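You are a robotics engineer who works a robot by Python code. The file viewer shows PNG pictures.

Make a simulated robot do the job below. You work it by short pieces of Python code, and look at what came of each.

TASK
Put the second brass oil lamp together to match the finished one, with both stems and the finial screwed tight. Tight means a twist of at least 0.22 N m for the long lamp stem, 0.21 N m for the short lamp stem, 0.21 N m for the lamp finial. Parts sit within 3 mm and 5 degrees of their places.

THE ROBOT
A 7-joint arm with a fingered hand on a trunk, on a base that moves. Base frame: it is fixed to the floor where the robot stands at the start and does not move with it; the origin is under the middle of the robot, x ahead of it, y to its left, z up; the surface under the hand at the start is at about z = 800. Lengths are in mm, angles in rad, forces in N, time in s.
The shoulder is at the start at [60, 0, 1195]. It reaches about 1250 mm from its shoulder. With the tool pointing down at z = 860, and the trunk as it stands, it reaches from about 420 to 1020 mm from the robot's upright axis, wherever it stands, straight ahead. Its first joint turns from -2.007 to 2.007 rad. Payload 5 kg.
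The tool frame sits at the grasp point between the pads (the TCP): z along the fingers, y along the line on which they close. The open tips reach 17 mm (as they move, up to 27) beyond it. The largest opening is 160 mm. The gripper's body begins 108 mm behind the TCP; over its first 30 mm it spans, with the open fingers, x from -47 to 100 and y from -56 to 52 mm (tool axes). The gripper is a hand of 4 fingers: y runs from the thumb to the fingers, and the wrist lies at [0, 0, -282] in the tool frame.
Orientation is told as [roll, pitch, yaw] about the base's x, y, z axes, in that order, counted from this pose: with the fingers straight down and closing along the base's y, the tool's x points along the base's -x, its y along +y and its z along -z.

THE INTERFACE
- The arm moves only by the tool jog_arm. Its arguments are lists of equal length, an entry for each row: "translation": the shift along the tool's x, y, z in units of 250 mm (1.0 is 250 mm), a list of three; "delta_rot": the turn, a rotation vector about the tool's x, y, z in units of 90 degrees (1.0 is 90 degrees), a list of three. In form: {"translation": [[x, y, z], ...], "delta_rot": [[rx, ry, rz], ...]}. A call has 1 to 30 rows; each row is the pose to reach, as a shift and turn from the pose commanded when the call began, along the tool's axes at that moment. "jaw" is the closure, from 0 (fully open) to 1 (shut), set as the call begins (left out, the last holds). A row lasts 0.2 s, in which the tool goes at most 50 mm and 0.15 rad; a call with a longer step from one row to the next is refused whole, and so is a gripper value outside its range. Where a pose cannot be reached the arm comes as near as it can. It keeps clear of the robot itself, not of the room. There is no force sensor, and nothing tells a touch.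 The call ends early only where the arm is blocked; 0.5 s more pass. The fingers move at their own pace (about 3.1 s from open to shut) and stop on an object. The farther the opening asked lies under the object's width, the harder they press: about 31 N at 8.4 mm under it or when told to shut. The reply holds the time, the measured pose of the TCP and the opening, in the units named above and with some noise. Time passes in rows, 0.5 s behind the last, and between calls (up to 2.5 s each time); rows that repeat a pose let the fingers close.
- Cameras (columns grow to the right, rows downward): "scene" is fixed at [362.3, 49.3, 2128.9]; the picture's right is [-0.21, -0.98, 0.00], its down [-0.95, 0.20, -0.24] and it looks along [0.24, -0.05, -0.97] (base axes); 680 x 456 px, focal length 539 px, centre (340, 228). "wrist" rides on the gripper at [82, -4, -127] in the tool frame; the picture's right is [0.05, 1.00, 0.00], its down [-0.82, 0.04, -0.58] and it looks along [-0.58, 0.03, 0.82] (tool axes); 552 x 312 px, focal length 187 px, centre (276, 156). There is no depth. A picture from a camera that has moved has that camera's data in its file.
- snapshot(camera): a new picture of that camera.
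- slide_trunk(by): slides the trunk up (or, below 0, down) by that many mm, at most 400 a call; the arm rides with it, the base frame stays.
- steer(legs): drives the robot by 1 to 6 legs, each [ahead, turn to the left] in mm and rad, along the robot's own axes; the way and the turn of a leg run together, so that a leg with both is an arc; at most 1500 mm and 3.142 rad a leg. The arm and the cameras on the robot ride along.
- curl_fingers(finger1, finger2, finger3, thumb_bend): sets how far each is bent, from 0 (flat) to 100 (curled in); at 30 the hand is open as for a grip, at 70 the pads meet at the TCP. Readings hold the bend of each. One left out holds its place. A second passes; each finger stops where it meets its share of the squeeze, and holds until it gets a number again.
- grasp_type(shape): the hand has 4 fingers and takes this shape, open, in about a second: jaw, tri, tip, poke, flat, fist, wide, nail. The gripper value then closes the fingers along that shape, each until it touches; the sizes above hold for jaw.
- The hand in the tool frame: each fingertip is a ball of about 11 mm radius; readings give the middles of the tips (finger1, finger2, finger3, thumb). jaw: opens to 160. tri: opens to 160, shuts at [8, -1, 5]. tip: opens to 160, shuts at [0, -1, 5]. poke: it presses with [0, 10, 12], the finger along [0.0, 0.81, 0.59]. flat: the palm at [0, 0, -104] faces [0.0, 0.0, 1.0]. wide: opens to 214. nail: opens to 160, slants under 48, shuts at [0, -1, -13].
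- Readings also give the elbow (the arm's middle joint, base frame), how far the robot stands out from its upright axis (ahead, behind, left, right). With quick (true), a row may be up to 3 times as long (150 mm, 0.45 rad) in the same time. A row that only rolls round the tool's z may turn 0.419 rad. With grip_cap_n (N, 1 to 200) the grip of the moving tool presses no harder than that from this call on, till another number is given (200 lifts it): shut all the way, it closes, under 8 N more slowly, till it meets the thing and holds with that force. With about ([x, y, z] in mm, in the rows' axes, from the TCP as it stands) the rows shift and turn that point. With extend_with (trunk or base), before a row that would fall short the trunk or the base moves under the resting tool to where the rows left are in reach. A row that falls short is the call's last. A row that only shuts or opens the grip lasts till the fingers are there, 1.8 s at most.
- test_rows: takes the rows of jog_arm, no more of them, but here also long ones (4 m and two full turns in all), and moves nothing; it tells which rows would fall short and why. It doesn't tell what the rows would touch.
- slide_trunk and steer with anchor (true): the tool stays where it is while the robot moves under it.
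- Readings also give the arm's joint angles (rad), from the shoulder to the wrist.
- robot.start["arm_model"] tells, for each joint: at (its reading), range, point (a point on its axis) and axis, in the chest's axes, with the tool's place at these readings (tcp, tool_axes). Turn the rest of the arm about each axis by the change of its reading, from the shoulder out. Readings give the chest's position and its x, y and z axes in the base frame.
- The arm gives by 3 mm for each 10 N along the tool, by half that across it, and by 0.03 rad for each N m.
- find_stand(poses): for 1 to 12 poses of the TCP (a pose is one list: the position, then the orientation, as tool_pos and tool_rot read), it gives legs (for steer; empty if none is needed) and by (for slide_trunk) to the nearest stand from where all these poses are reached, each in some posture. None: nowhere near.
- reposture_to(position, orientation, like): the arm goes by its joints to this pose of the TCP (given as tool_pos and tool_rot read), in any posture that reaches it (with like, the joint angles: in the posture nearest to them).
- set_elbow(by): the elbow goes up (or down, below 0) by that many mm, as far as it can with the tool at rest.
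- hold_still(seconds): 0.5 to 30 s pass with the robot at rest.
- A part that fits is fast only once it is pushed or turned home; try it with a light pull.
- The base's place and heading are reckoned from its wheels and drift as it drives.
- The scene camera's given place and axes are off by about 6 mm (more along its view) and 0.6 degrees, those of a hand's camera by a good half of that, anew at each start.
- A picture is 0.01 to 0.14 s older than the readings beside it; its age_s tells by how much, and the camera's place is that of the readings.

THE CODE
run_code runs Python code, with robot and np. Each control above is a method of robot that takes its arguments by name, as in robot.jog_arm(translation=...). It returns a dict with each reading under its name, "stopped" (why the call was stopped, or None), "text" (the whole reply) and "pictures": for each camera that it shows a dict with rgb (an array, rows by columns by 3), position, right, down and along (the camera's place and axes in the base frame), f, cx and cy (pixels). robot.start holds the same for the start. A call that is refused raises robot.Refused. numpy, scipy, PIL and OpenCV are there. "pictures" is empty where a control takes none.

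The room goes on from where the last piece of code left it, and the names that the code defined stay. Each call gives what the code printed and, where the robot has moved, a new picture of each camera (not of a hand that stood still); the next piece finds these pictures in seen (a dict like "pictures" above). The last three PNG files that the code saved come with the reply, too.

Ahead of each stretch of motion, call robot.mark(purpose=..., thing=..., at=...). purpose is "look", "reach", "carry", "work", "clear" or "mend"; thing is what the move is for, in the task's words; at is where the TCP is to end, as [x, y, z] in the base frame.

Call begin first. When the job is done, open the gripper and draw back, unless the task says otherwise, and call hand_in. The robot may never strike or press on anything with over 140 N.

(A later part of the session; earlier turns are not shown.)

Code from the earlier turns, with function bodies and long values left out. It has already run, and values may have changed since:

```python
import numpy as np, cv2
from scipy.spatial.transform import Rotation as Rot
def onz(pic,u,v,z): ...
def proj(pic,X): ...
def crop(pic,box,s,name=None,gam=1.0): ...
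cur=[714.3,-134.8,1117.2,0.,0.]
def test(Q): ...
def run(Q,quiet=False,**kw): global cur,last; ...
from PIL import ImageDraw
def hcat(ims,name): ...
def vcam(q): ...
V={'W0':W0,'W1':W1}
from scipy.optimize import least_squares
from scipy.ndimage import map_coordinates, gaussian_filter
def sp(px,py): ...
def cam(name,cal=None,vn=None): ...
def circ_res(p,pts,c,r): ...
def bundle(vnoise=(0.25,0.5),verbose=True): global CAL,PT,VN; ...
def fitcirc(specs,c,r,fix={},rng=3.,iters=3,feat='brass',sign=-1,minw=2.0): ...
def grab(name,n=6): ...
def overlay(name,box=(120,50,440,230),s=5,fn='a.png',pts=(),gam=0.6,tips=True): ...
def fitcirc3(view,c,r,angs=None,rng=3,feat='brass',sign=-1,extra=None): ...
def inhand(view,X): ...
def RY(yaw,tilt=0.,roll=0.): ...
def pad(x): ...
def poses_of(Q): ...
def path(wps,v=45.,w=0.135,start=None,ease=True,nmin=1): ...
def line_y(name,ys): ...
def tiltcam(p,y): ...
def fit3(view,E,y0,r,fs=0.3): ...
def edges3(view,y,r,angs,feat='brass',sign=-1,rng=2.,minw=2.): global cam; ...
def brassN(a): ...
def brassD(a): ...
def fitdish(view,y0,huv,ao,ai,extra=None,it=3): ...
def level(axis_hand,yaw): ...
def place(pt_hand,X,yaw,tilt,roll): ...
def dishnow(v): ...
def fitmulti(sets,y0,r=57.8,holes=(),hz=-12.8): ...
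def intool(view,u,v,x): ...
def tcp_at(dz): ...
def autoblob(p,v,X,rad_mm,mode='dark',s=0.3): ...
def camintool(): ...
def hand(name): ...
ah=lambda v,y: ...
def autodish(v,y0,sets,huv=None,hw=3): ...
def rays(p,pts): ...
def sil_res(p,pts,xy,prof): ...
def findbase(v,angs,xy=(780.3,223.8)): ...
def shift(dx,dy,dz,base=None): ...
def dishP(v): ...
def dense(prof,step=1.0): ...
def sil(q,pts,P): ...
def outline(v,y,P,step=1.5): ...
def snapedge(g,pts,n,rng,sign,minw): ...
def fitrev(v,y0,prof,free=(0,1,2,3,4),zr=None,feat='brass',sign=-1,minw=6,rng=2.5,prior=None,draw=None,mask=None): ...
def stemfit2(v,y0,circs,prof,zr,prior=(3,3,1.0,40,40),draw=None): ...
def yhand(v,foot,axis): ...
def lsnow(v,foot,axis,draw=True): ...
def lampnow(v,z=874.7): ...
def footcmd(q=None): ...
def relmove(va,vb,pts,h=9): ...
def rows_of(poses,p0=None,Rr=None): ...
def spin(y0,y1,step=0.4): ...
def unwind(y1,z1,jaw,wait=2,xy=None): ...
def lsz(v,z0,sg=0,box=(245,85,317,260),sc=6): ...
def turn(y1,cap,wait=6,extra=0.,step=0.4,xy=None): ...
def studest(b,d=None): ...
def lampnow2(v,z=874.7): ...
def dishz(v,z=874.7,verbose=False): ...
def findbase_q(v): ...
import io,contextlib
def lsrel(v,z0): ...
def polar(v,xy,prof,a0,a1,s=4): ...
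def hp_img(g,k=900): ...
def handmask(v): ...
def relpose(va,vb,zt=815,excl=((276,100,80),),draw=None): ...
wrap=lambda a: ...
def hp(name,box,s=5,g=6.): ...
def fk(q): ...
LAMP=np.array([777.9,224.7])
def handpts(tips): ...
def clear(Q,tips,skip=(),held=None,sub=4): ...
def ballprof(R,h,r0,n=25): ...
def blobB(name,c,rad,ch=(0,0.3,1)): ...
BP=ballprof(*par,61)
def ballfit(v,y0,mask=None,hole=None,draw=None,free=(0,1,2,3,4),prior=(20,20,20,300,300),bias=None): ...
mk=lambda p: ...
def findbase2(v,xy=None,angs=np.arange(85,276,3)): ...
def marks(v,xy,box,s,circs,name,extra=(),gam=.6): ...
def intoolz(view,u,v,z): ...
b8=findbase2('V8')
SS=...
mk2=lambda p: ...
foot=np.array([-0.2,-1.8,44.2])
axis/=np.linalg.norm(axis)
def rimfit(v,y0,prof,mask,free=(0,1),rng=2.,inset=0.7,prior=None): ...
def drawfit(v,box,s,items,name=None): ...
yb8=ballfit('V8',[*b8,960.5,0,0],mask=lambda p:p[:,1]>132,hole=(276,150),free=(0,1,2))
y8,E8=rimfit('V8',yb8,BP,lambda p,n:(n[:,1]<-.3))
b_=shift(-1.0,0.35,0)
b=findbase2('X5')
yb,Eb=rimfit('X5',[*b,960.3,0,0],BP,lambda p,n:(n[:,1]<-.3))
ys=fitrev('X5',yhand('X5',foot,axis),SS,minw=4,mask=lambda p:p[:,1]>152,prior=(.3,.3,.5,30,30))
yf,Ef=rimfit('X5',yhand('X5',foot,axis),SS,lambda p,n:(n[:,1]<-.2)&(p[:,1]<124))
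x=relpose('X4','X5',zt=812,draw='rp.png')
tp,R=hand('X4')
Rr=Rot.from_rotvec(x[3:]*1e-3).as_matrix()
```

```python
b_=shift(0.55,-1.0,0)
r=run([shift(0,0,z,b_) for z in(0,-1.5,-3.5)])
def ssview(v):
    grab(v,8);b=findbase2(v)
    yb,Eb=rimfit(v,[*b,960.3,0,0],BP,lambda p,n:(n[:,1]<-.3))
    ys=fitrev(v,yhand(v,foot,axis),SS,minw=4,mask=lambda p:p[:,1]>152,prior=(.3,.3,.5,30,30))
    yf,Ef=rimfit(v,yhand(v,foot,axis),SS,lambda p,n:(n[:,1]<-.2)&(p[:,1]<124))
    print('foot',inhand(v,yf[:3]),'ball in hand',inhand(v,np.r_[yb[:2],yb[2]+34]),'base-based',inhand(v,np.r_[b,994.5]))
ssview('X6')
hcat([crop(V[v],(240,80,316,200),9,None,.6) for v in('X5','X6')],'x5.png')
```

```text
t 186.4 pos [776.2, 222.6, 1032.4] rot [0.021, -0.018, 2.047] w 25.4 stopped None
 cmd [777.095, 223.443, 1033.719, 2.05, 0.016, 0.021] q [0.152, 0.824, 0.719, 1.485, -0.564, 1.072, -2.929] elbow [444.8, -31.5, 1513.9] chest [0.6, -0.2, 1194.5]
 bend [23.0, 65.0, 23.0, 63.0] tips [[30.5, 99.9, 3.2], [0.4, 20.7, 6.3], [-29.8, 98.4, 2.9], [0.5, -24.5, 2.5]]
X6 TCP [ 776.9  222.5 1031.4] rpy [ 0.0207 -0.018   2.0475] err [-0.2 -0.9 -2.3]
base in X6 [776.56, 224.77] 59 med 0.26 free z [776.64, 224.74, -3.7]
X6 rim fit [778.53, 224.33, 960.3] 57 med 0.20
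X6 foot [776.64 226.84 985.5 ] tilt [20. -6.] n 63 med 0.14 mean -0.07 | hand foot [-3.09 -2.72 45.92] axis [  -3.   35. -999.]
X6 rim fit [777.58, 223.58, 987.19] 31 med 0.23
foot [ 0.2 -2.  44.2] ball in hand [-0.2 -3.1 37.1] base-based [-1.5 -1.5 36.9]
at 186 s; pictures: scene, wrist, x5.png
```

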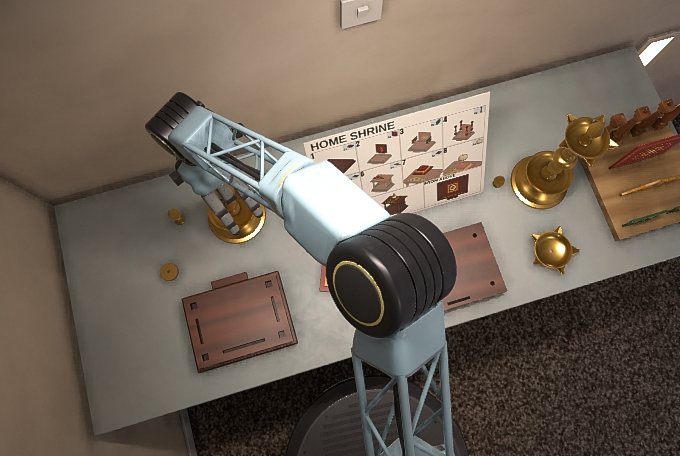

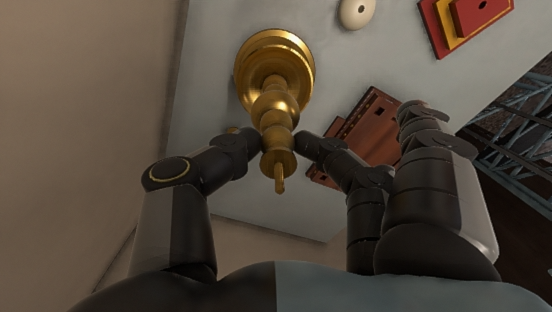

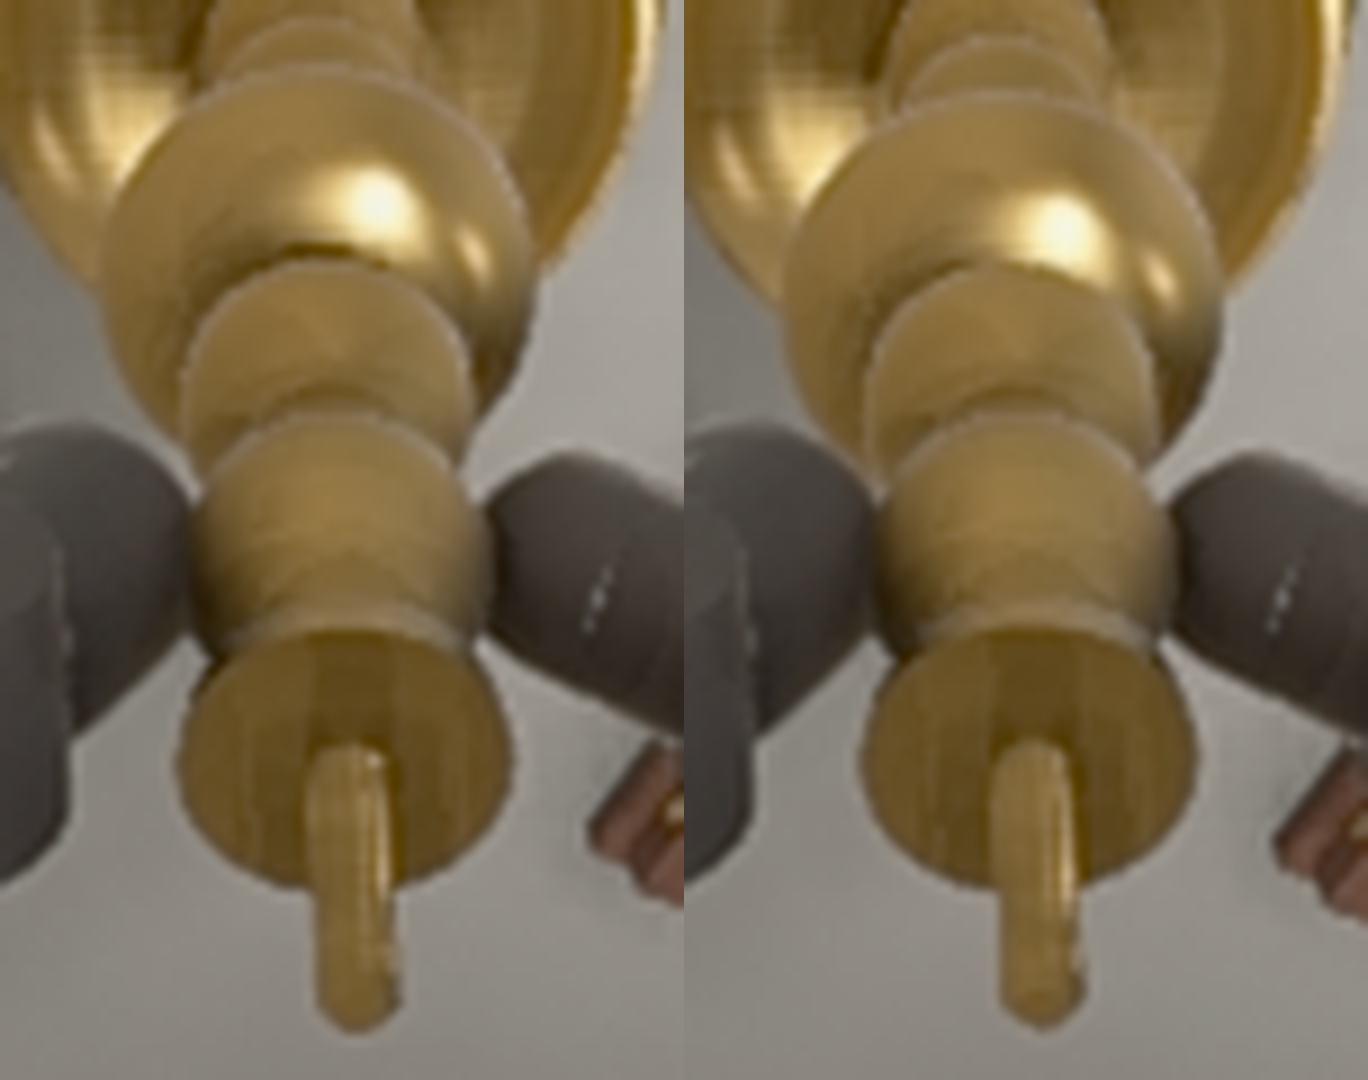

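```python
robot.mark(purpose="work",thing="short lamp stem",at=[778,225.3,1030])
bul=np.array([-0.8,-1.0,4.7]);B0=np.array(cur[:3])+RY(*cur[3:])@bul;print(B0)
AX=np.array([778.2,225.0])
y0=cur[3];ys_=[y0-0.07,y0-0.2,y0-0.34];ys_=np.r_[ys_,spin(ys_[-1],-4.4)];Q=[]
for k,yw in enumerate(ys_):
    f_=max(0,1-(k+1)/3);m=min(1,(k+1)/8)
    X=np.r_[B0[:2]*(1-m)+AX*m,B0[2]-1.5*min(1,(k+1)/2)-1.5*(y0-yw)/(2*np.pi)]
    Q.append(place(bul,X,yw,cur[4]*f_,cur[5]*f_))
print(len(Q),test(Q))
r=run(Q)
def ssrel(v,z0):
    b=findbase2(v)
    with contextlib.redirect_stdout(io.StringIO()):
        yb=fitrev(v,[*b,960.3,0,0],ballprof(27.0,24,13,41),free=(0,1),minw=4,mask=lambda p:(p[:,1]>112)&(p[:,1]<126))
        y=fitrev(v,[*b,z0,0,0],SS,minw=4,mask=lambda p:p[:,1]>152,prior=(.05,.05,10,30,30),rng=3.5)
        y2=fitrev(v,[*b,z0,0,0],SS,minw=4,mask=lambda p:p[:,1]>152,free=(0,1,2),rng=3.5)
    print(v,'stem foot on base axis %.2f tilt'%y[2],y[3:].round(0),'| upright free',y2[:3].round(2),'| axis in hand',inhand(v,np.r_[b,1025]))
    return y
grab('X7',8);ssrel('X7',986);ssrel('X6',988)
hcat([crop(V[v],(240,80,316,200),9,None,.6) for v in('X6','X7')],'x5.png')
```

```text
[ 777.5  224.6 1029. ]
20 would fall short: row 11, 12, 13, 14, 15, 16, 17, 18 (row 11: joint 7 at its end (1 is at the shoulder); short by 1.0 mm and 2.601 rad; another posture of the arm reaches the last pose; with extend_with the robot looks for a place from which the rows are in reach)
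fingertips at the last pose, as now bent (base frame): [[692.0, 165.0, 1027.0], [757.0, 217.0, 1024.0], [673.0, 222.0, 1027.0], [801.0, 231.0, 1027.0]]
t 191.0 pos [776.2, 223.9, 1031.4] rot [0.002, -0.004, 1.874] w 23.7 stopped None
 cmd [777.494, 223.931, 1030.673, -4.4, 0.0, 0.0] q [-0.778, 0.833, -0.759, 1.506, 0.627, 1.061, 2.707] elbow [359.2, 248.8, 1508.1] chest [0.5, 0.3, 1194.9]
 bend [23.0, 65.0, 23.0, 63.0] tips [[30.5, 99.9, 3.2], [0.4, 20.7, 6.3], [-29.8, 98.4, 2.9], [-0.6, -25.3, 3.7]]
X7 TCP [ 776.4  223.  1029.2] rpy [ 0.0043 -0.0025  1.8731] err [-1.1 -1.  -1.4]
base in X7 [776.64, 223.26] 59 med 0.33 free z [776.52, 223.11, -4.11]
X7 stem foot on base axis 982.70 tilt [-18.  -6.] | upright free [776.1 227.1 982.6] | axis in hand [-0.2 -0.4  4.2]
base in X6 [776.56, 224.77] 59 med 0.26 free z [776.64, 224.74, -3.7]
X6 stem foot on base axis 985.92 tilt [-4. -3.] | upright free [776.  225.7 985.2] | axis in hand [-2.  -0.9  6.4]
at 191 s; pictures: scene, wrist, x5.png
```

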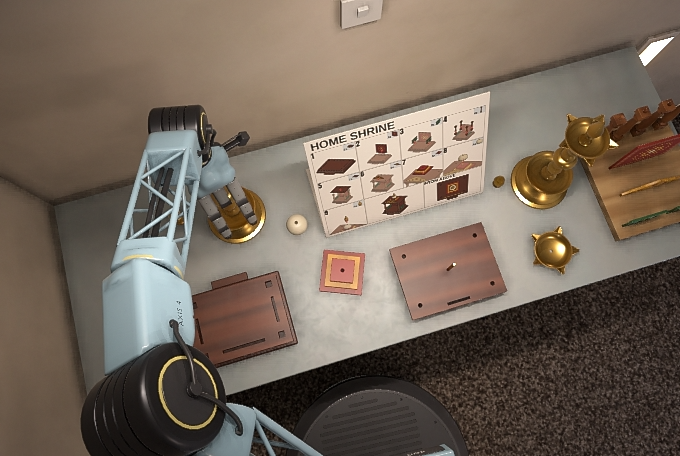

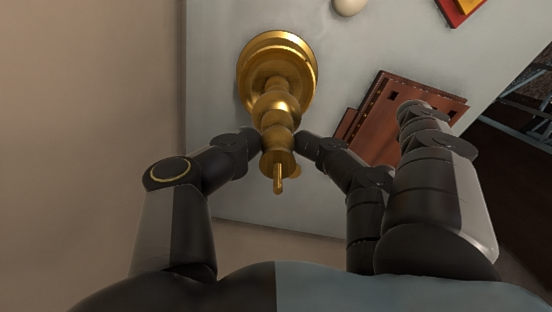

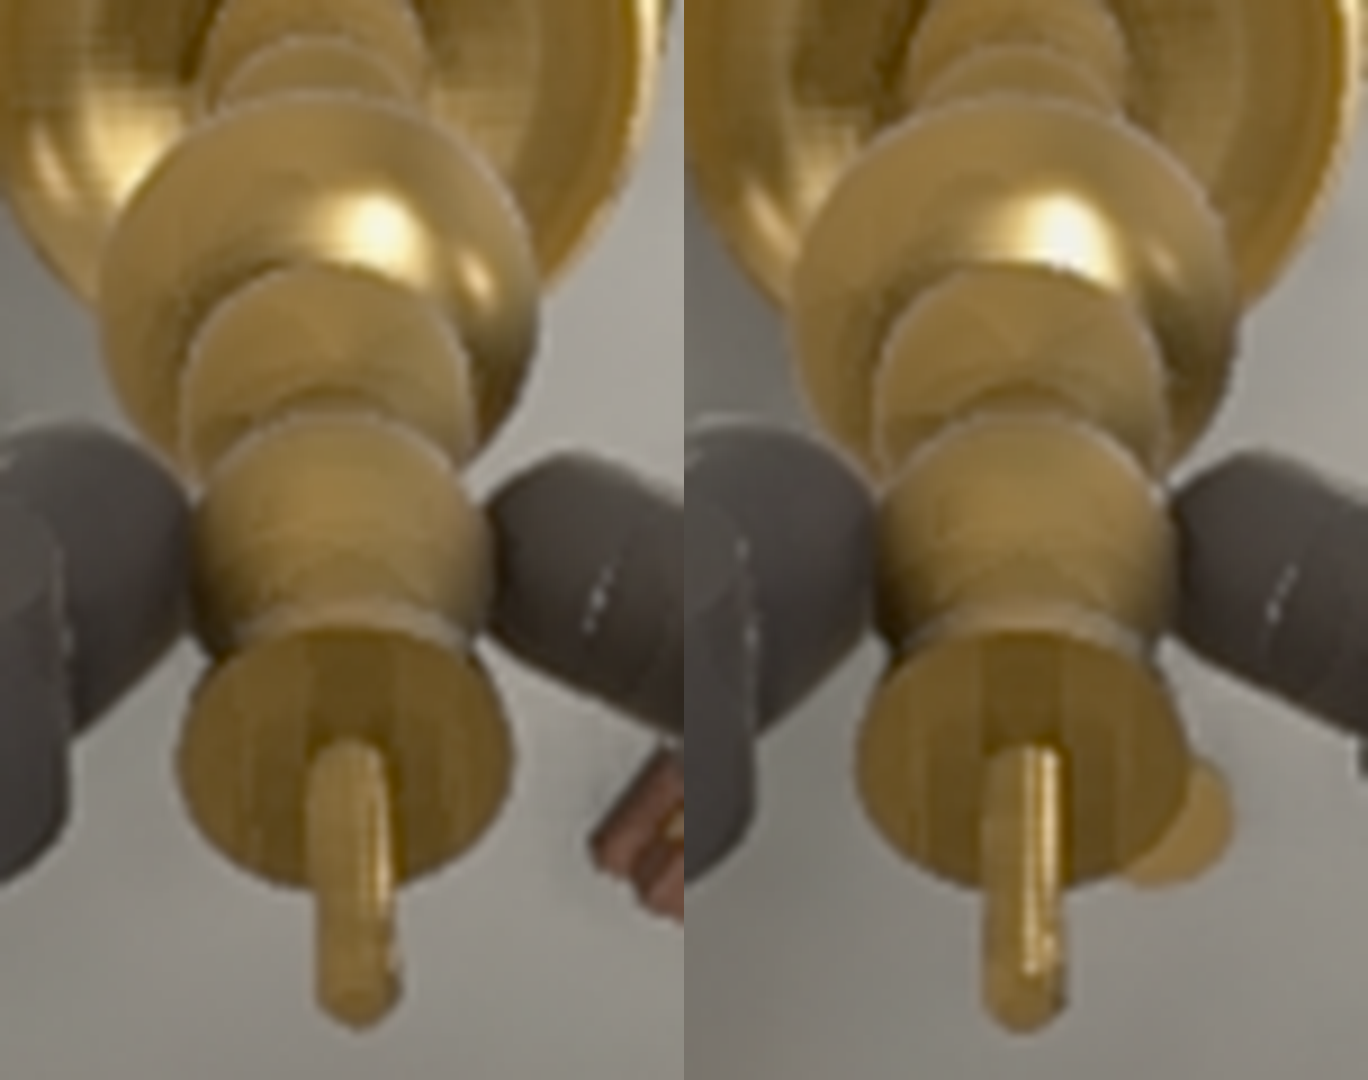

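```python
AX=np.array([777.9,224.3])
r=unwind(2.05,1031.0,0.73)
grab('X8',8);ssrel('X8',984)
hcat([crop(V[v],(240,80,316,200),9,None,.6) for v in('X6','X8')],'x5.png')
```

```text
t 196.7 pos [776.4, 223.7, 1030.7] rot [0.003, 0.004, 2.053] w 44.1 stopped None
 cmd [777.9, 224.3, 1031.0, 2.05, 0.0, 0.0] q [0.155, 0.819, 0.73, 1.503, -0.599, 1.052, -2.906] elbow [447.3, -28.4, 1508.6] chest [0.5, -0.1, 1194.3]
 bend [2.0, 59.0, 2.0, 59.0] tips [[29.7, 124.7, -14.8], [0.1, 32.3, 5.5], [-29.1, 122.5, -13.2], [0.1, -33.9, 4.1]]
X8 TCP [ 777.6  224.2 1030.5] rpy [0.0014 0.0038 2.0545] err [-0.3 -0.1 -0.5]
base in X8 [777.33, 225.04] 60 med 0.26 free z [777.45, 225.06, -2.45]
X8 stem foot on base axis 984.04 tilt [-36. -20.] | upright free [775.6 228.2 983.1] | axis in hand [-0.9 -0.1  5.5]
at 197 s; pictures: scene, wrist, x5.png
```

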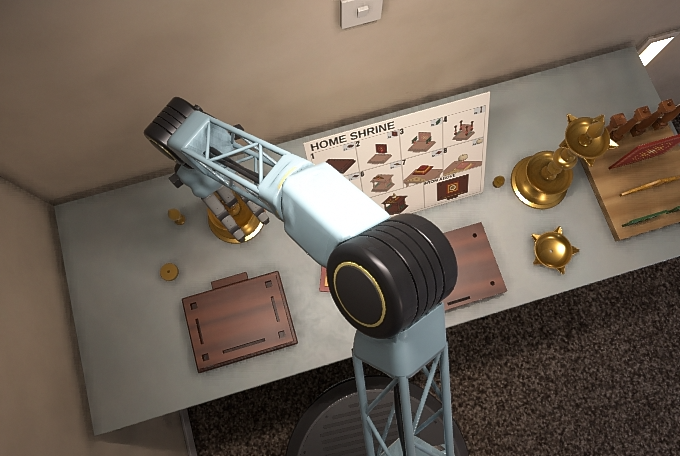

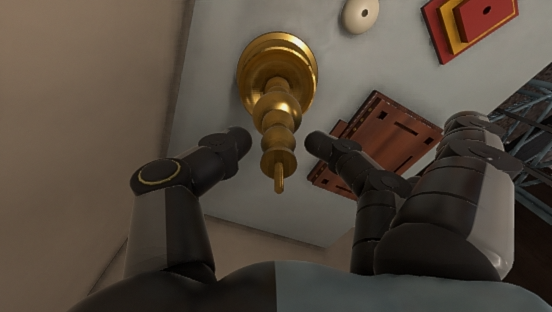

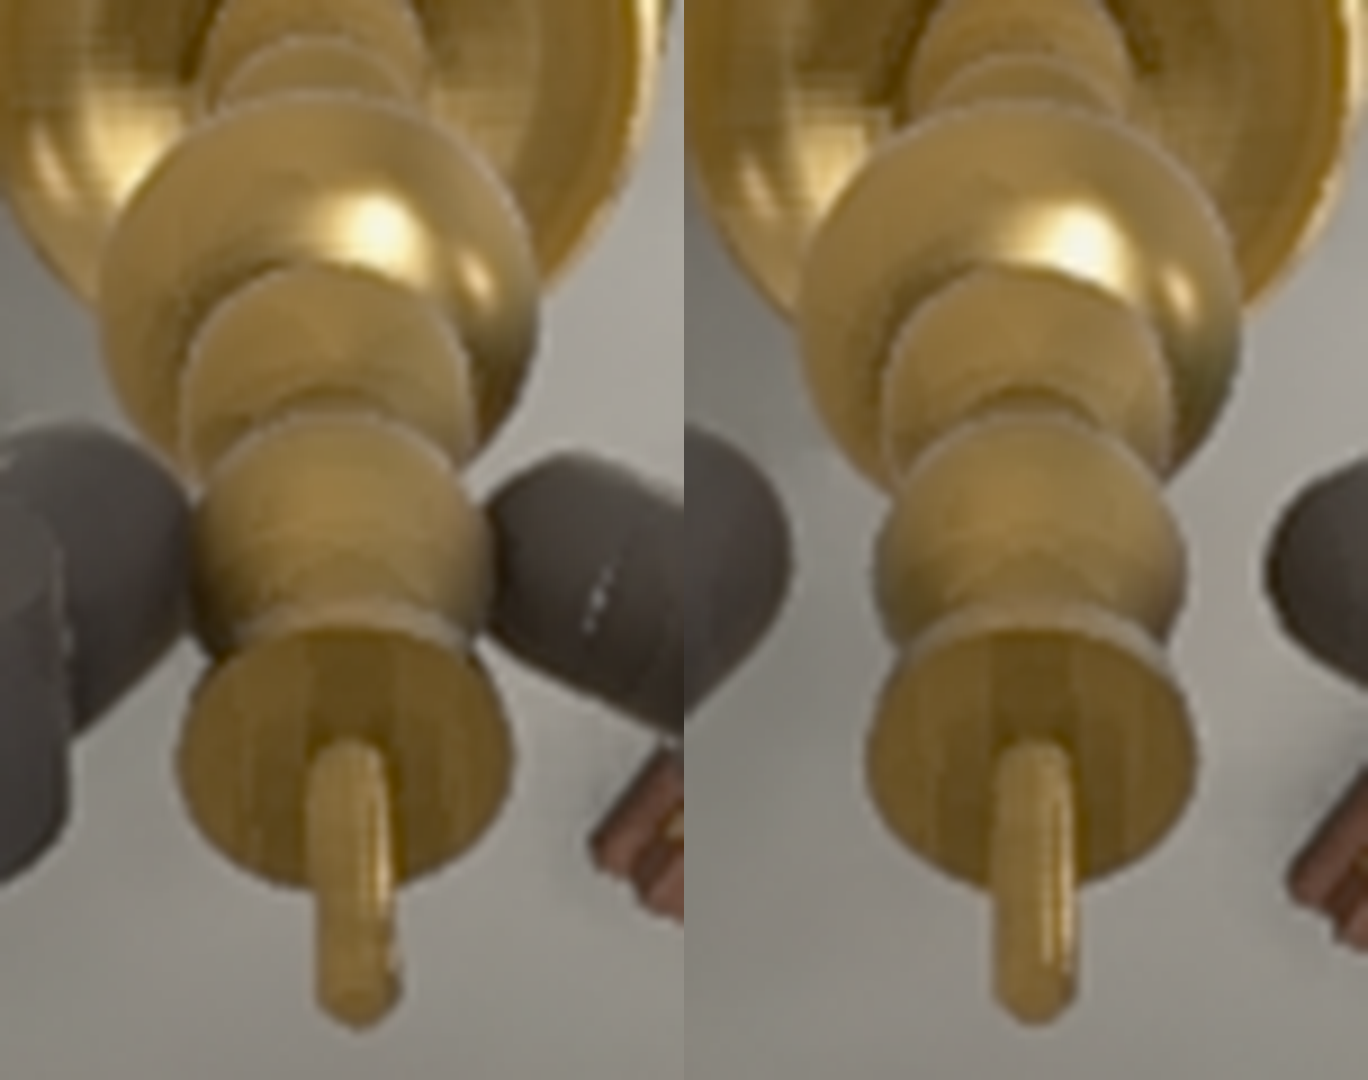

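```python
r=turn(-4.4,10,wait=5,extra=0.5)
grab('X9',6)
r=unwind(2.05,cur[2]+0.5,0.73)
grab('X10',8)
def prepg(v):
    g=np.log(np.maximum(V[v]['rgb'].mean(2),4));return (gaussian_filter(g,0.9)-gaussian_filter(g,3.5)).astype(np.float32)
def moved(c,tp,x):
    Rr=Rot.from_rotvec(x[3:]*1e-3).as_matrix();q=dict(c);q['position']=tp+x[:3]+Rr@(c['position']-tp)
    for k in('right','down','along'):q[k]=Rr@c[k]
    return q
def samp(G,uv):return map_coordinates(G,[uv[:,1],uv[:,0]],order=1,mode='nearest')
def relpose2(va,vb,ztop=1160,draw=None):
    A_,B_=prepg(va),prepg(vb);c=cam(va);tp,R=hand(va)
    m=cv2.erode((1-handmask(va)).astype(np.uint8),np.ones((11,11),np.uint8));m[:6]=0;m[-6:]=0;m[:,:6]=0;m[:,-6:]=0
    gy,gx=np.gradient(A_);vv,uu=np.nonzero((m>0)&(np.hypot(gx,gy)>0.012));uv=np.c_[uu,vv].astype(float)
    d=rays(c,uv);t=(812-c['position'][2])/np.minimum(d[:,2],-1e-3);X=c['position']+d*t[:,None]
    edge=X[:,0]-(450-(X[:,1]-100)*0.094)
    ok=(edge>8)&(X[:,0]<950-(X[:,1]-224)*.094)&(X[:,1]<680)&(X[:,1]>-120)&~((X[:,1]<45)&(X[:,0]>655))
    # drop pixels whose ray passes the upper lamp
    for z,r_ in[(875,64),(930,24),(972,34),(1000,22),(1030,22),(1060,22),(1090,12)]:
        Y=c['position']+d*((z-c['position'][2])/np.minimum(d[:,2],-1e-3))[:,None];ok&=np.hypot(*(Y[:,:2]-LAMP).T)>r_
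    uv,X=uv[ok],X[ok];a=samp(A_,uv);cb=cam(vb);tpb,Rb=hand(vb);x=np.r_[tpb-tp,Rot.from_matrix(Rb@R.T).as_rotvec()*1000];x0=x.copy()
    for sg in(2.0,0):
        Bs=gaussian_filter(B_,sg) if sg else B_;a=samp(gaussian_filter(A_,sg) if sg else A_,uv)
        s=least_squares(lambda x:samp(Bs,proj(moved(c,tp,x),X))-a,x,loss='cauchy',f_scale=0.02,diff_step=None,x_scale=[1,1,1,3,3,3],jac=lambda x:np.stack([(samp(Bs,proj(moved(c,tp,x+e),X))-samp(Bs,proj(moved(c,tp,x-e),X)))/(2*e.sum()) for e in np.diag([.3,.3,.3,1,1,1.])],1));x=s.x
    with np.printoptions(precision=2):print(va,'->',vb,'mm',x[:3],'mrad',x[3:],'(readings',x0,') n',len(X),'rms %.3f'%np.median(np.abs(s.fun)))
    if draw:
        im=crop(V[va],(0,0,552,312),2,None,.7);dr=ImageDraw.Draw(im)
        for p_ in uv:dr.point(tuple((p_+.5)*2),fill=(0,255,0))
        im.save(draw)
    return x,moved(c,tp,x)
def sink(va,vb,prof,z0,hmin,xy=None,free=(2,)):
    """how far the turned part went down between two like views, from its upper outline"""
    x,cb=relpose2(va,vb);xy=findbase2(va) if xy is None else xy;P=dense(prof);ca=cam(va);out=[]
    Es=[]
    for v,c in((va,ca),(vb,cb)):
        V['_c']=V[v];old=globals()['cam'];globals()['cam']=lambda n,c=c:c
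        try:
            with contextlib.redirect_stdout(io.StringIO()):
                y=np.r_[xy,z0,0,0]
                for it,rng in enumerate((3.5,1.5,1.2)):
                    pts,n=outline(v,y,P,0.7);E,ok=snapedge(brassD(V[v]['rgb']),pts,n,rng,-1,5);zz=sil(tiltcam(c,y)[0],pts,P)[1];ok&=zz>=hmin;E=E[ok]
                    s=least_squares(lambda p:sil(tiltcam(c,np.r_[y[:2],p[0],0,0]+np.r_[p[2]*c['right'][:2],0,0,0])[0],E,P)[0]+p[1],[y[2],0.2,0],loss='cauchy',f_scale=.25);y[2]=s.x[0]
        finally:globals()['cam']=old
        out.append(s.x)
    print('foot z',np.round(out,2).tolist(),'sank %.2f'%(out[0][0]-out[1][0]));return out
sink('X8','X10',SS,986,66)
relpose2('X8','X10',draw='rp.png');
```

```text
t 203.0 pos [777.5, 223.9, 1030.0] rot [0.001, 0.004, 1.877] w 23.9 stopped None
 cmd [777.9, 224.3, 1028.96, -4.4, 0.0, 0.0] q [-0.787, 0.84, -0.771, 1.503, 0.632, 1.063, 2.704] elbow [357.0, 255.1, 1505.7] chest [0.4, -0.1, 1194.3]
 bend [27.0, 64.0, 26.0, 64.0] tips [[29.9, 95.2, 5.0], [0.0, 22.6, 5.3], [-29.8, 94.8, 4.4], [-0.4, -24.9, 4.2]]
X9 TCP [ 777.8  224.7 1028.4] rpy [0.0011 0.004  1.8766] err [-0.1  0.4 -0.6]
t 208.6 pos [775.5, 223.6, 1030.0] rot [0.0, 0.0, 2.056] w 42.2 stopped None
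 cmd [777.9, 224.3, 1029.46, 2.05, 0.0, 0.0] q [0.157, 0.82, 0.726, 1.508, -0.597, 1.044, -2.909] elbow [447.7, -30.2, 1513.5] chest [-0.7, -1.3, 1194.7]
 bend [2.0, 59.0, 2.0, 59.0] tips [[30.2, 123.5, -14.2], [0.1, 32.1, 6.1], [-29.5, 124.4, -15.1], [-0.5, -34.7, 4.6]]
X10 TCP [ 778.   222.3 1029.1] rpy [-0.0011  0.0001  2.0569] err [ 0.1 -2.  -0.4]
X8 -> X10 mm [-0.79 -0.23 -1.92] mrad [ 3.66 -0.95  1.08] (readings [ 0.4  -1.94 -1.41  4.42 -0.54  2.37] ) n 10320 rms 0.009
base in X8 [777.33, 225.04] 60 med 0.26 free z [777.45, 225.06, -2.45]
foot z [[987.15, 0.5, -0.23], [986.28, 0.67, -0.08]] sank 0.86
X8 -> X10 mm [-0.79 -0.23 -1.92] mrad [ 3.66 -0.95  1.08] (readings [ 0.4  -1.94 -1.41  4.42 -0.54  2.37] ) n 10320 rms 0.009
at 209 s; pictures: scene, wrist, rp.png
```

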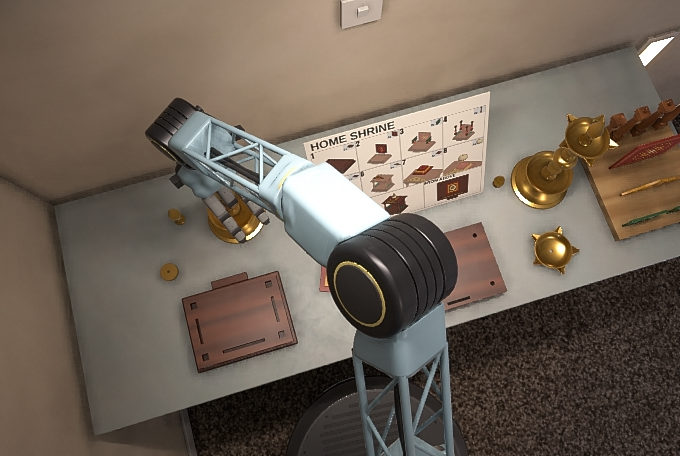

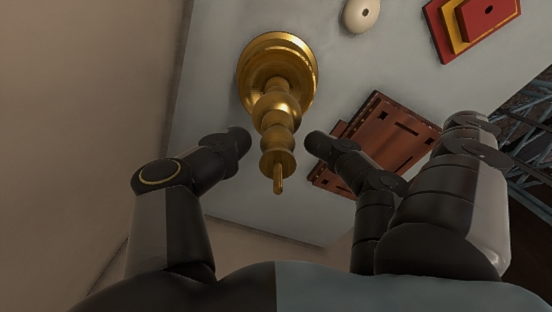

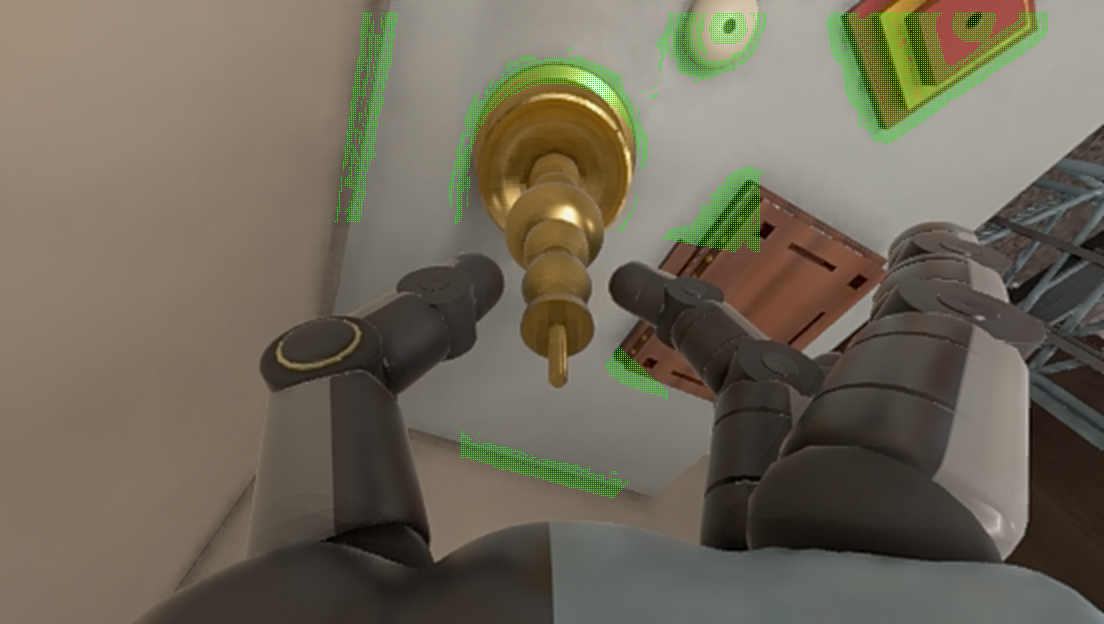

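```python
PITCH=1.2
r=turn(-4.4,10,wait=5,extra=0.5)
grab('X11',6)
r=unwind(2.05,cur[2]+0.6,0.73)
grab('X12',8)
sink('X8','X12',SS,985.5,66);sink('X10','X12',SS,985.5,66)
hcat([crop(V[v],(240,80,316,200),6,None,.6) for v in('X9','X11','X10','X12')],'x5.png')
```

```text
t 214.8 pos [776.9, 224.9, 1026.5] rot [0.004, -0.002, 1.879] w 24.3 stopped None
 cmd [777.9, 224.3, 1027.728, -4.4, 0.0, 0.0] q [-0.78, 0.84, -0.764, 1.503, 0.634, 1.061, 2.698] elbow [359.7, 256.2, 1506.1] chest [0.7, 0.4, 1195.4]
 bend [27.0, 64.0, 26.0, 64.0] tips [[29.5, 93.6, 3.3], [-1.2, 23.3, 5.8], [-30.0, 94.3, 5.4], [-0.1, -23.3, 4.1]]
X11 TCP [ 778.4  223.1 1027.3] rpy [ 0.0034 -0.0031  1.8783] err [ 0.5 -1.2 -0.5]
t 220.5 pos [777.7, 224.1, 1027.2] rot [-0.002, 0.004, 2.056] w 42.5 stopped None
 cmd [777.9, 224.3, 1028.328, 2.05, 0.0, 0.0] q [0.155, 0.82, 0.726, 1.511, -0.602, 1.038, -2.904] elbow [447.6, -32.4, 1512.9] chest [-0.6, 1.6, 1195.4]
 bend [1.0, 59.0, 5.0, 59.0] tips [[30.0, 125.3, -14.7], [0.0, 32.7, 5.9], [-29.3, 119.5, -9.9], [-0.7, -34.4, 3.6]]
X12 TCP [ 777.5  222.5 1026.9] rpy [-0.0022  0.0036  2.0579] err [-0.4 -1.8 -1.4]
X8 -> X12 mm [-1.04 -1.34 -3.15] mrad [ 1.61 -4.04  0.12] (readings [-0.14 -1.71 -3.6   1.8  -3.12  3.43] ) n 10320 rms 0.010
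base in X8 [777.33, 225.04] 60 med 0.26 free z [777.45, 225.06, -2.45]
foot z [[987.14, 0.46, -0.23], [984.93, 0.61, 0.04]] sank 2.21
X10 -> X12 mm [-0.14 -1.05 -1.28] mrad [-2.11 -2.66 -0.87] (readings [-0.54  0.22 -2.19 -2.62 -2.59  1.05] ) n 10420 rms 0.008
base in X10 [778.39, 223.43] 60 med 0.23 free z [778.55, 223.47, -2.57]
foot z [[986.61, 0.63, -0.13], [985.17, 0.56, -0.16]] sank 1.44
at 221 s; pictures: scene, wrist, x5.png
```

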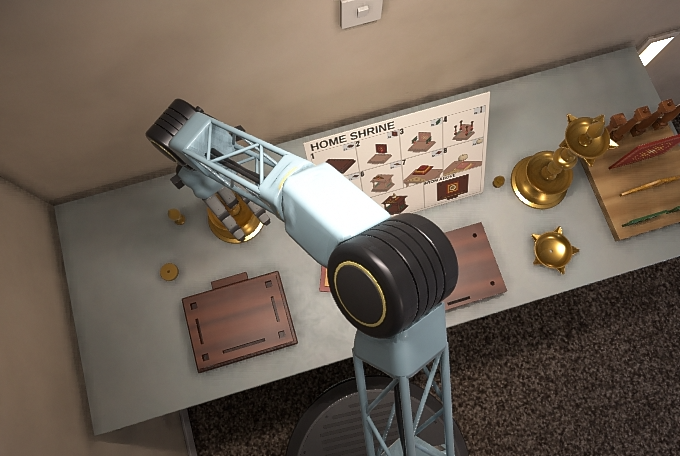

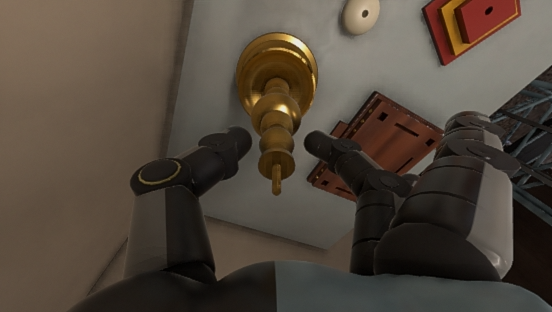

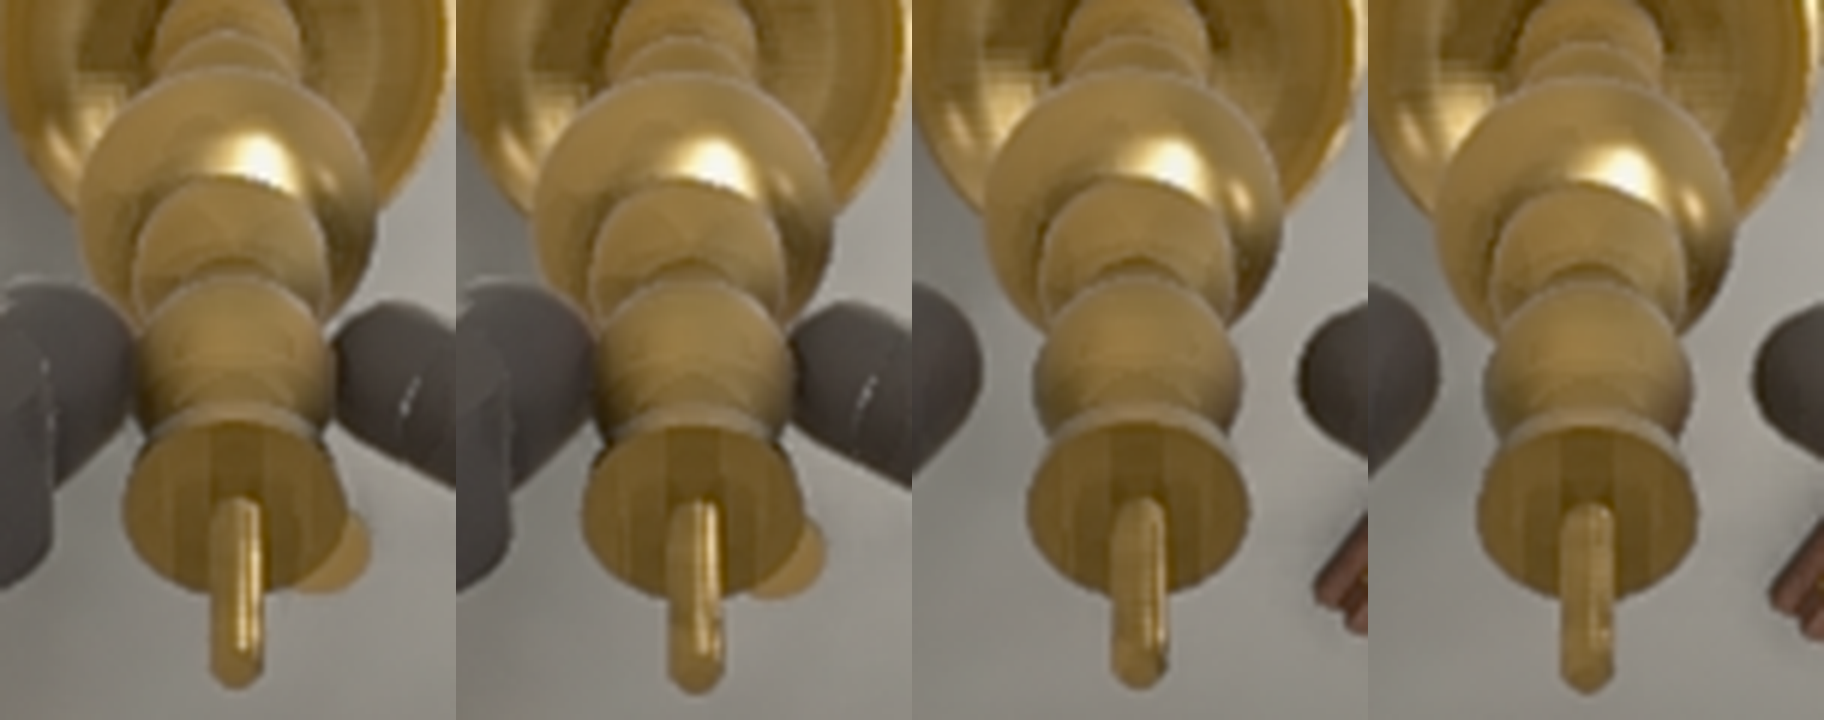

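```python
r=turn(-4.4,10,wait=5,extra=0.5)
grab('X13',8)
sink('X11','X13',SS,984.5,66);sink('X9','X11',SS,985.5,66)
hcat([crop(V[v],(240,80,316,200),6,None,.6) for v in('X9','X11','X13')],'x5.png')
```

```text
t 226.4 pos [776.0, 224.6, 1025.3] rot [-0.001, 0.0, 1.878] w 25.0 stopped None
 cmd [777.9, 224.3, 1026.596, -4.4, 0.0, 0.0] q [-0.78, 0.843, -0.764, 1.504, 0.635, 1.056, 2.7] elbow [359.6, 257.1, 1505.0] chest [0.7, 1.0, 1195.9]
 bend [27.0, 64.0, 27.0, 64.0] tips [[30.5, 94.4, 4.1], [0.3, 21.8, 5.4], [-29.8, 94.9, 4.7], [0.0, -25.4, 3.7]]
X13 TCP [ 777.8  223.7 1026.4] rpy [0.0027 0.0004 1.8753] err [-0.1 -0.6 -0.2]
X11 -> X13 mm [-0.78  0.23 -1.26] mrad [-1.16  0.02 -4.33] (readings [-0.65  0.6  -0.89 -3.07 -1.76 -2.98] ) n 7953 rms 0.009
base in X11 [777.2, 224.15] 59 med 0.28 free z [777.24, 224.06, -2.87]
foot z [[984.49, 0.24, -0.53], [983.47, 0.27, -0.45]] sank 1.01
X9 -> X11 mm [ 0.04 -0.03 -1.85] mrad [-2.51  0.58  3.  ] (readings [ 0.61 -1.58 -1.11  6.07  4.37  1.75] ) n 7745 rms 0.009
base in X9 [777.21, 223.75] 59 med 0.35 free z [777.33, 223.65, -3.57]
foot z [[987.56, 0.77, -1.02], [986.2, 0.48, -0.75]] sank 1.36
at 226 s; pictures: scene, wrist, x5.png
```

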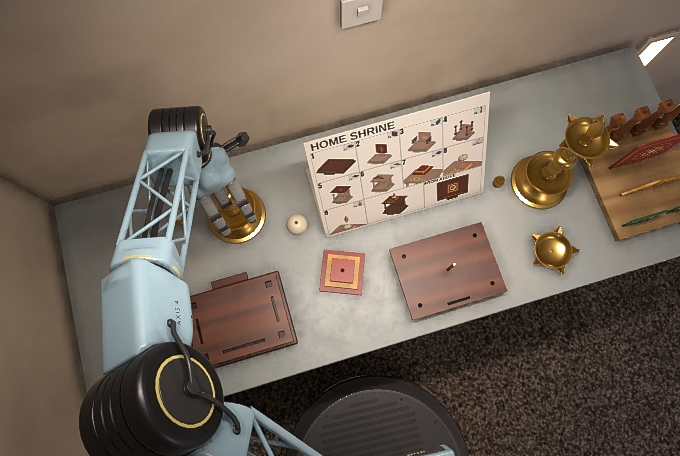

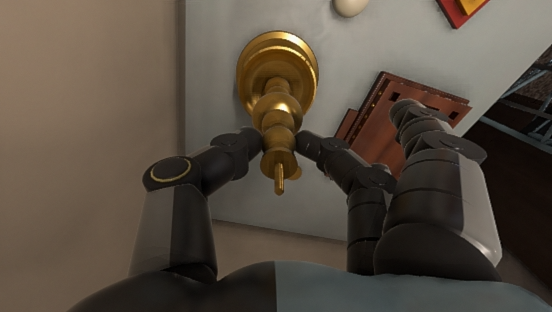

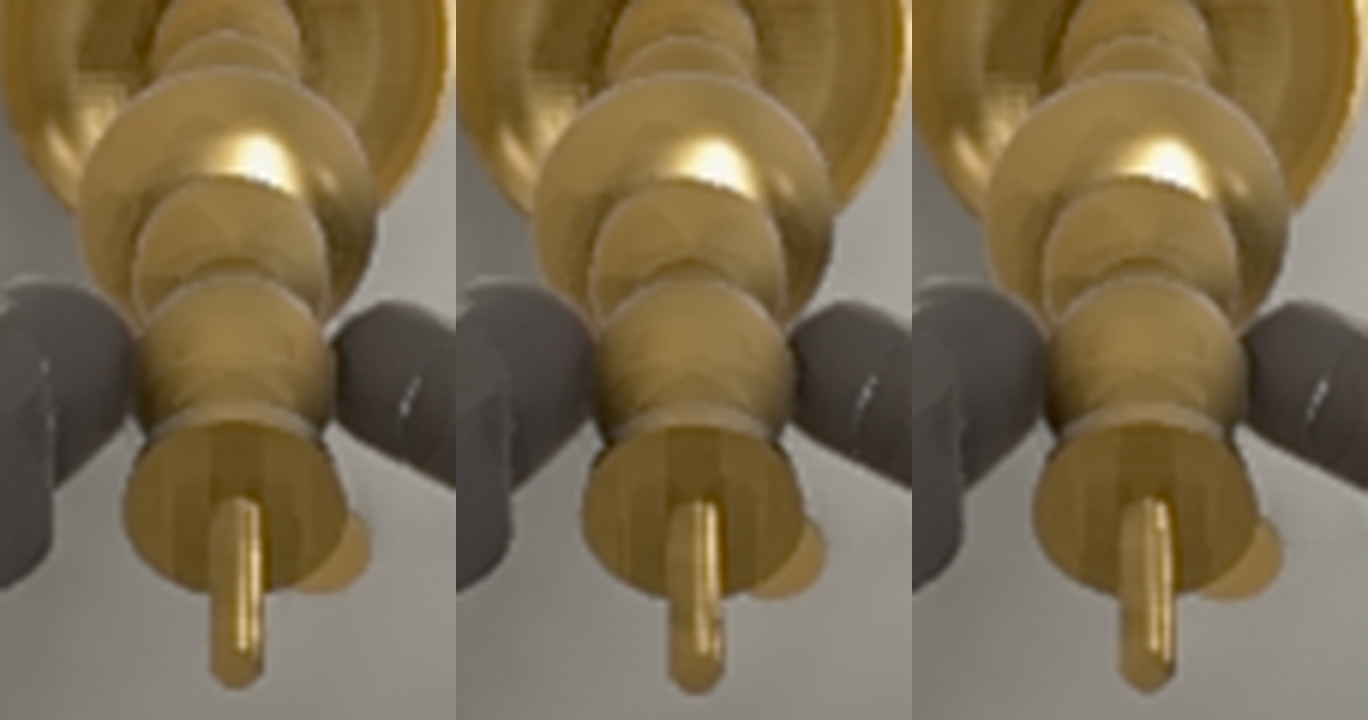

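```python
r=unwind(2.05,cur[2]+0.6,0.73)
grab('X14',8)
sink('X12','X14',SS,984.5,66)
r=turn(-1.1,10,wait=5,extra=0.5)
grab('X15',8)
print('yaw lag',wrap(r['tool_rot'][2]-cur[3]))
y=fitrev('X15',yhand('X15',(-0.5,-0.5,44.2),(0,0,-1)),SS,minw=4,mask=lambda p:p[:,1]>152,free=(0,1),rng=4)
y=fitrev('X13',yhand('X13',(-0.5,-0.5,44.2),(0,0,-1)),SS,minw=4,mask=lambda p:p[:,1]>152,free=(0,1),rng=4)
hcat([crop(V[v],(240,80,316,200),6,None,.6) for v in('X13','X14','X15')],'x5.png')
```

```text
t 232.1 pos [778.1, 223.1, 1026.5] rot [-0.001, 0.001, 2.057] w 42.5 stopped None
 cmd [777.9, 224.3, 1027.196, 2.05, 0.0, 0.0] q [0.159, 0.826, 0.73, 1.508, -0.604, 1.04, -2.906] elbow [449.8, -36.3, 1509.8] chest [-0.6, 0.5, 1194.3]
 bend [3.0, 59.0, 2.0, 59.0] tips [[29.7, 121.5, -11.8], [-0.8, 31.7, 7.2], [-30.2, 125.1, -15.4], [0.1, -34.3, 4.0]]
X14 TCP [ 779.1  223.  1026.1] rpy [-0.0018 -0.0015  2.0563] err [ 1.2 -1.3 -1.1]
X12 -> X14 mm [ 1.28  0.93 -2.09] mrad [-0.28  5.88 -2.63] (readings [ 1.67  0.52 -0.78  4.35  2.69 -1.58] ) n 10411 rms 0.010
base in X12 [777.83, 224.55] 60 med 0.27 free z [778.1, 224.7, -3.52]
foot z [[984.21, 0.46, -0.32], [983.18, 0.51, -0.21]] sank 1.03
t 236.7 pos [778.4, 223.1, 1024.1] rot [-0.001, 0.004, -1.097] w 25.0 stopped None
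 cmd [777.9, 224.3, 1026.095, -1.1, 0.0, 0.0] q [-0.307, 0.707, -0.009, 1.504, 0.009, 0.932, -0.178] elbow [397.8, 104.9, 1549.0] chest [-0.3, 0.6, 1194.0]
 bend [27.0, 65.0, 27.0, 64.0] tips [[30.2, 94.5, 4.8], [0.4, 22.6, 6.4], [-29.5, 95.1, 5.1], [-0.1, -24.8, 4.1]]
X15 TCP [ 778.6  222.2 1023.7] rpy [-0.0007  0.0007 -1.0958] err [ 0.7 -2.1 -2.4]
yaw lag 0.0030000000000001137
X15 foot [778.62 221.26 979.54] tilt [0. 1.] n 64 med 0.38 mean -0.01 | hand foot [-0.9  -0.42 44.2 ] axis [    0.    -0. -1000.]
X13 foot [776.9  226.13 982.18] tilt [-1.  2.] n 55 med 0.20 mean -0.16 | hand foot [-2.58  0.01 44.2 ] axis [    0.     0. -1000.]
at 237 s; pictures: scene, wrist, x5.png
```

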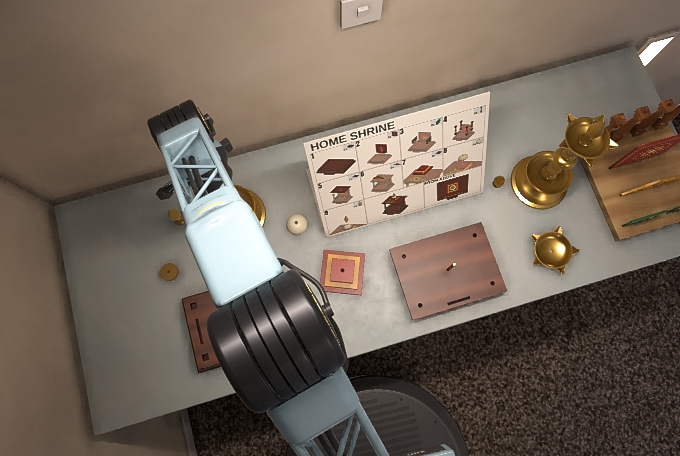

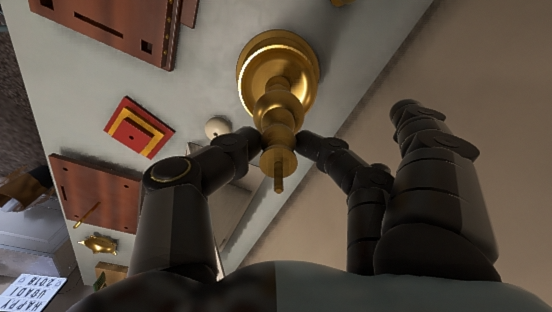

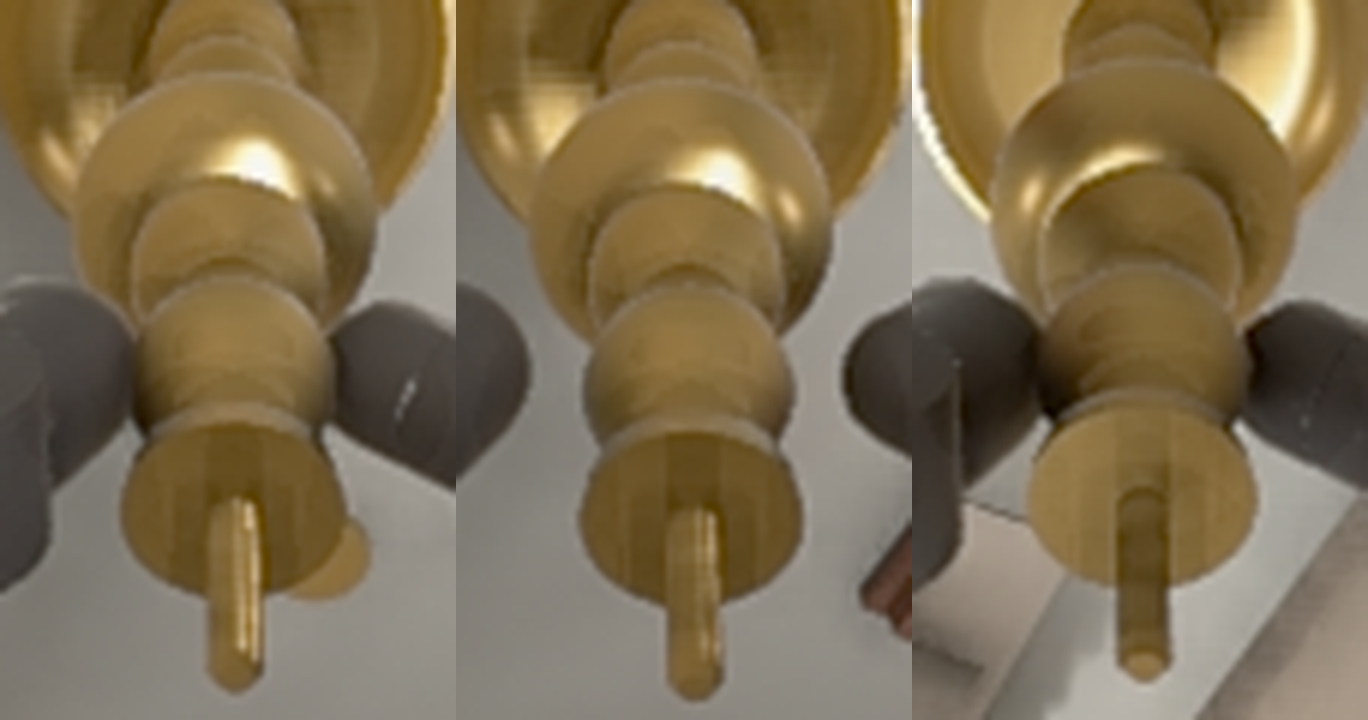

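```python
c=list(cur)
Q=[c]*4+[[c[0],c[1],c[2]-dz,c[3]-a,0,0] for dz,a in((0.7,0.1),(1.4,0.27),(1.5,0.45),(1.5,0.6))]
r=run(Q,jaw=1.0,grip_cap_n=200);rA=dict(r)
grab('X16',8)
print('yaw lag',wrap(r['tool_rot'][2]-cur[3]))
y=fitrev('X16',yhand('X16',(-0.5,-0.5,44.2),(0,0,-1)),SS,minw=4,mask=lambda p:p[:,1]>152,free=(0,1),rng=6)
findbase2('X15');findbase2('X16')
hcat([crop(V[v],(230,20,326,210),5,None,.6) for v in('X15','X16')],'x5.png')
```

```text
t 238.6 pos [776.8, 223.3, 1022.8] rot [-0.001, 0.003, -1.689] w 23.6 stopped None
 cmd [777.9, 224.3, 1024.595, -1.7, 0.0, 0.0] q [-0.396, 0.707, -0.145, 1.513, 0.122, 0.927, 0.33] elbow [391.6, 131.0, 1546.6] chest [-0.7, 0.3, 1194.0]
 bend [27.0, 65.0, 26.0, 64.0] tips [[29.8, 93.2, 4.3], [0.4, 20.6, 6.5], [-30.0, 95.7, 3.3], [0.0, -22.4, 3.6]]
X16 TCP [ 777.5  221.7 1023.7] rpy [ 0.0005  0.004  -1.6854] err [-0.4 -2.6 -0.9]
yaw lag 0.01100000000000012
X16 foot [777.32 220.3  979.47] tilt [ 4. -1.] n 52 med 0.30 mean 0.21 | hand foot [-1.55 -0.06 44.2 ] axis [    0.     0. -1000.]
base in X15 [777.85, 223.73] 64 med 0.27 free z [777.85, 223.79, -1.76]
base in X16 [777.94, 224.67] 64 med 0.23 free z [778.02, 224.77, -3.02]
at 239 s; pictures: scene, wrist, x5.png
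```

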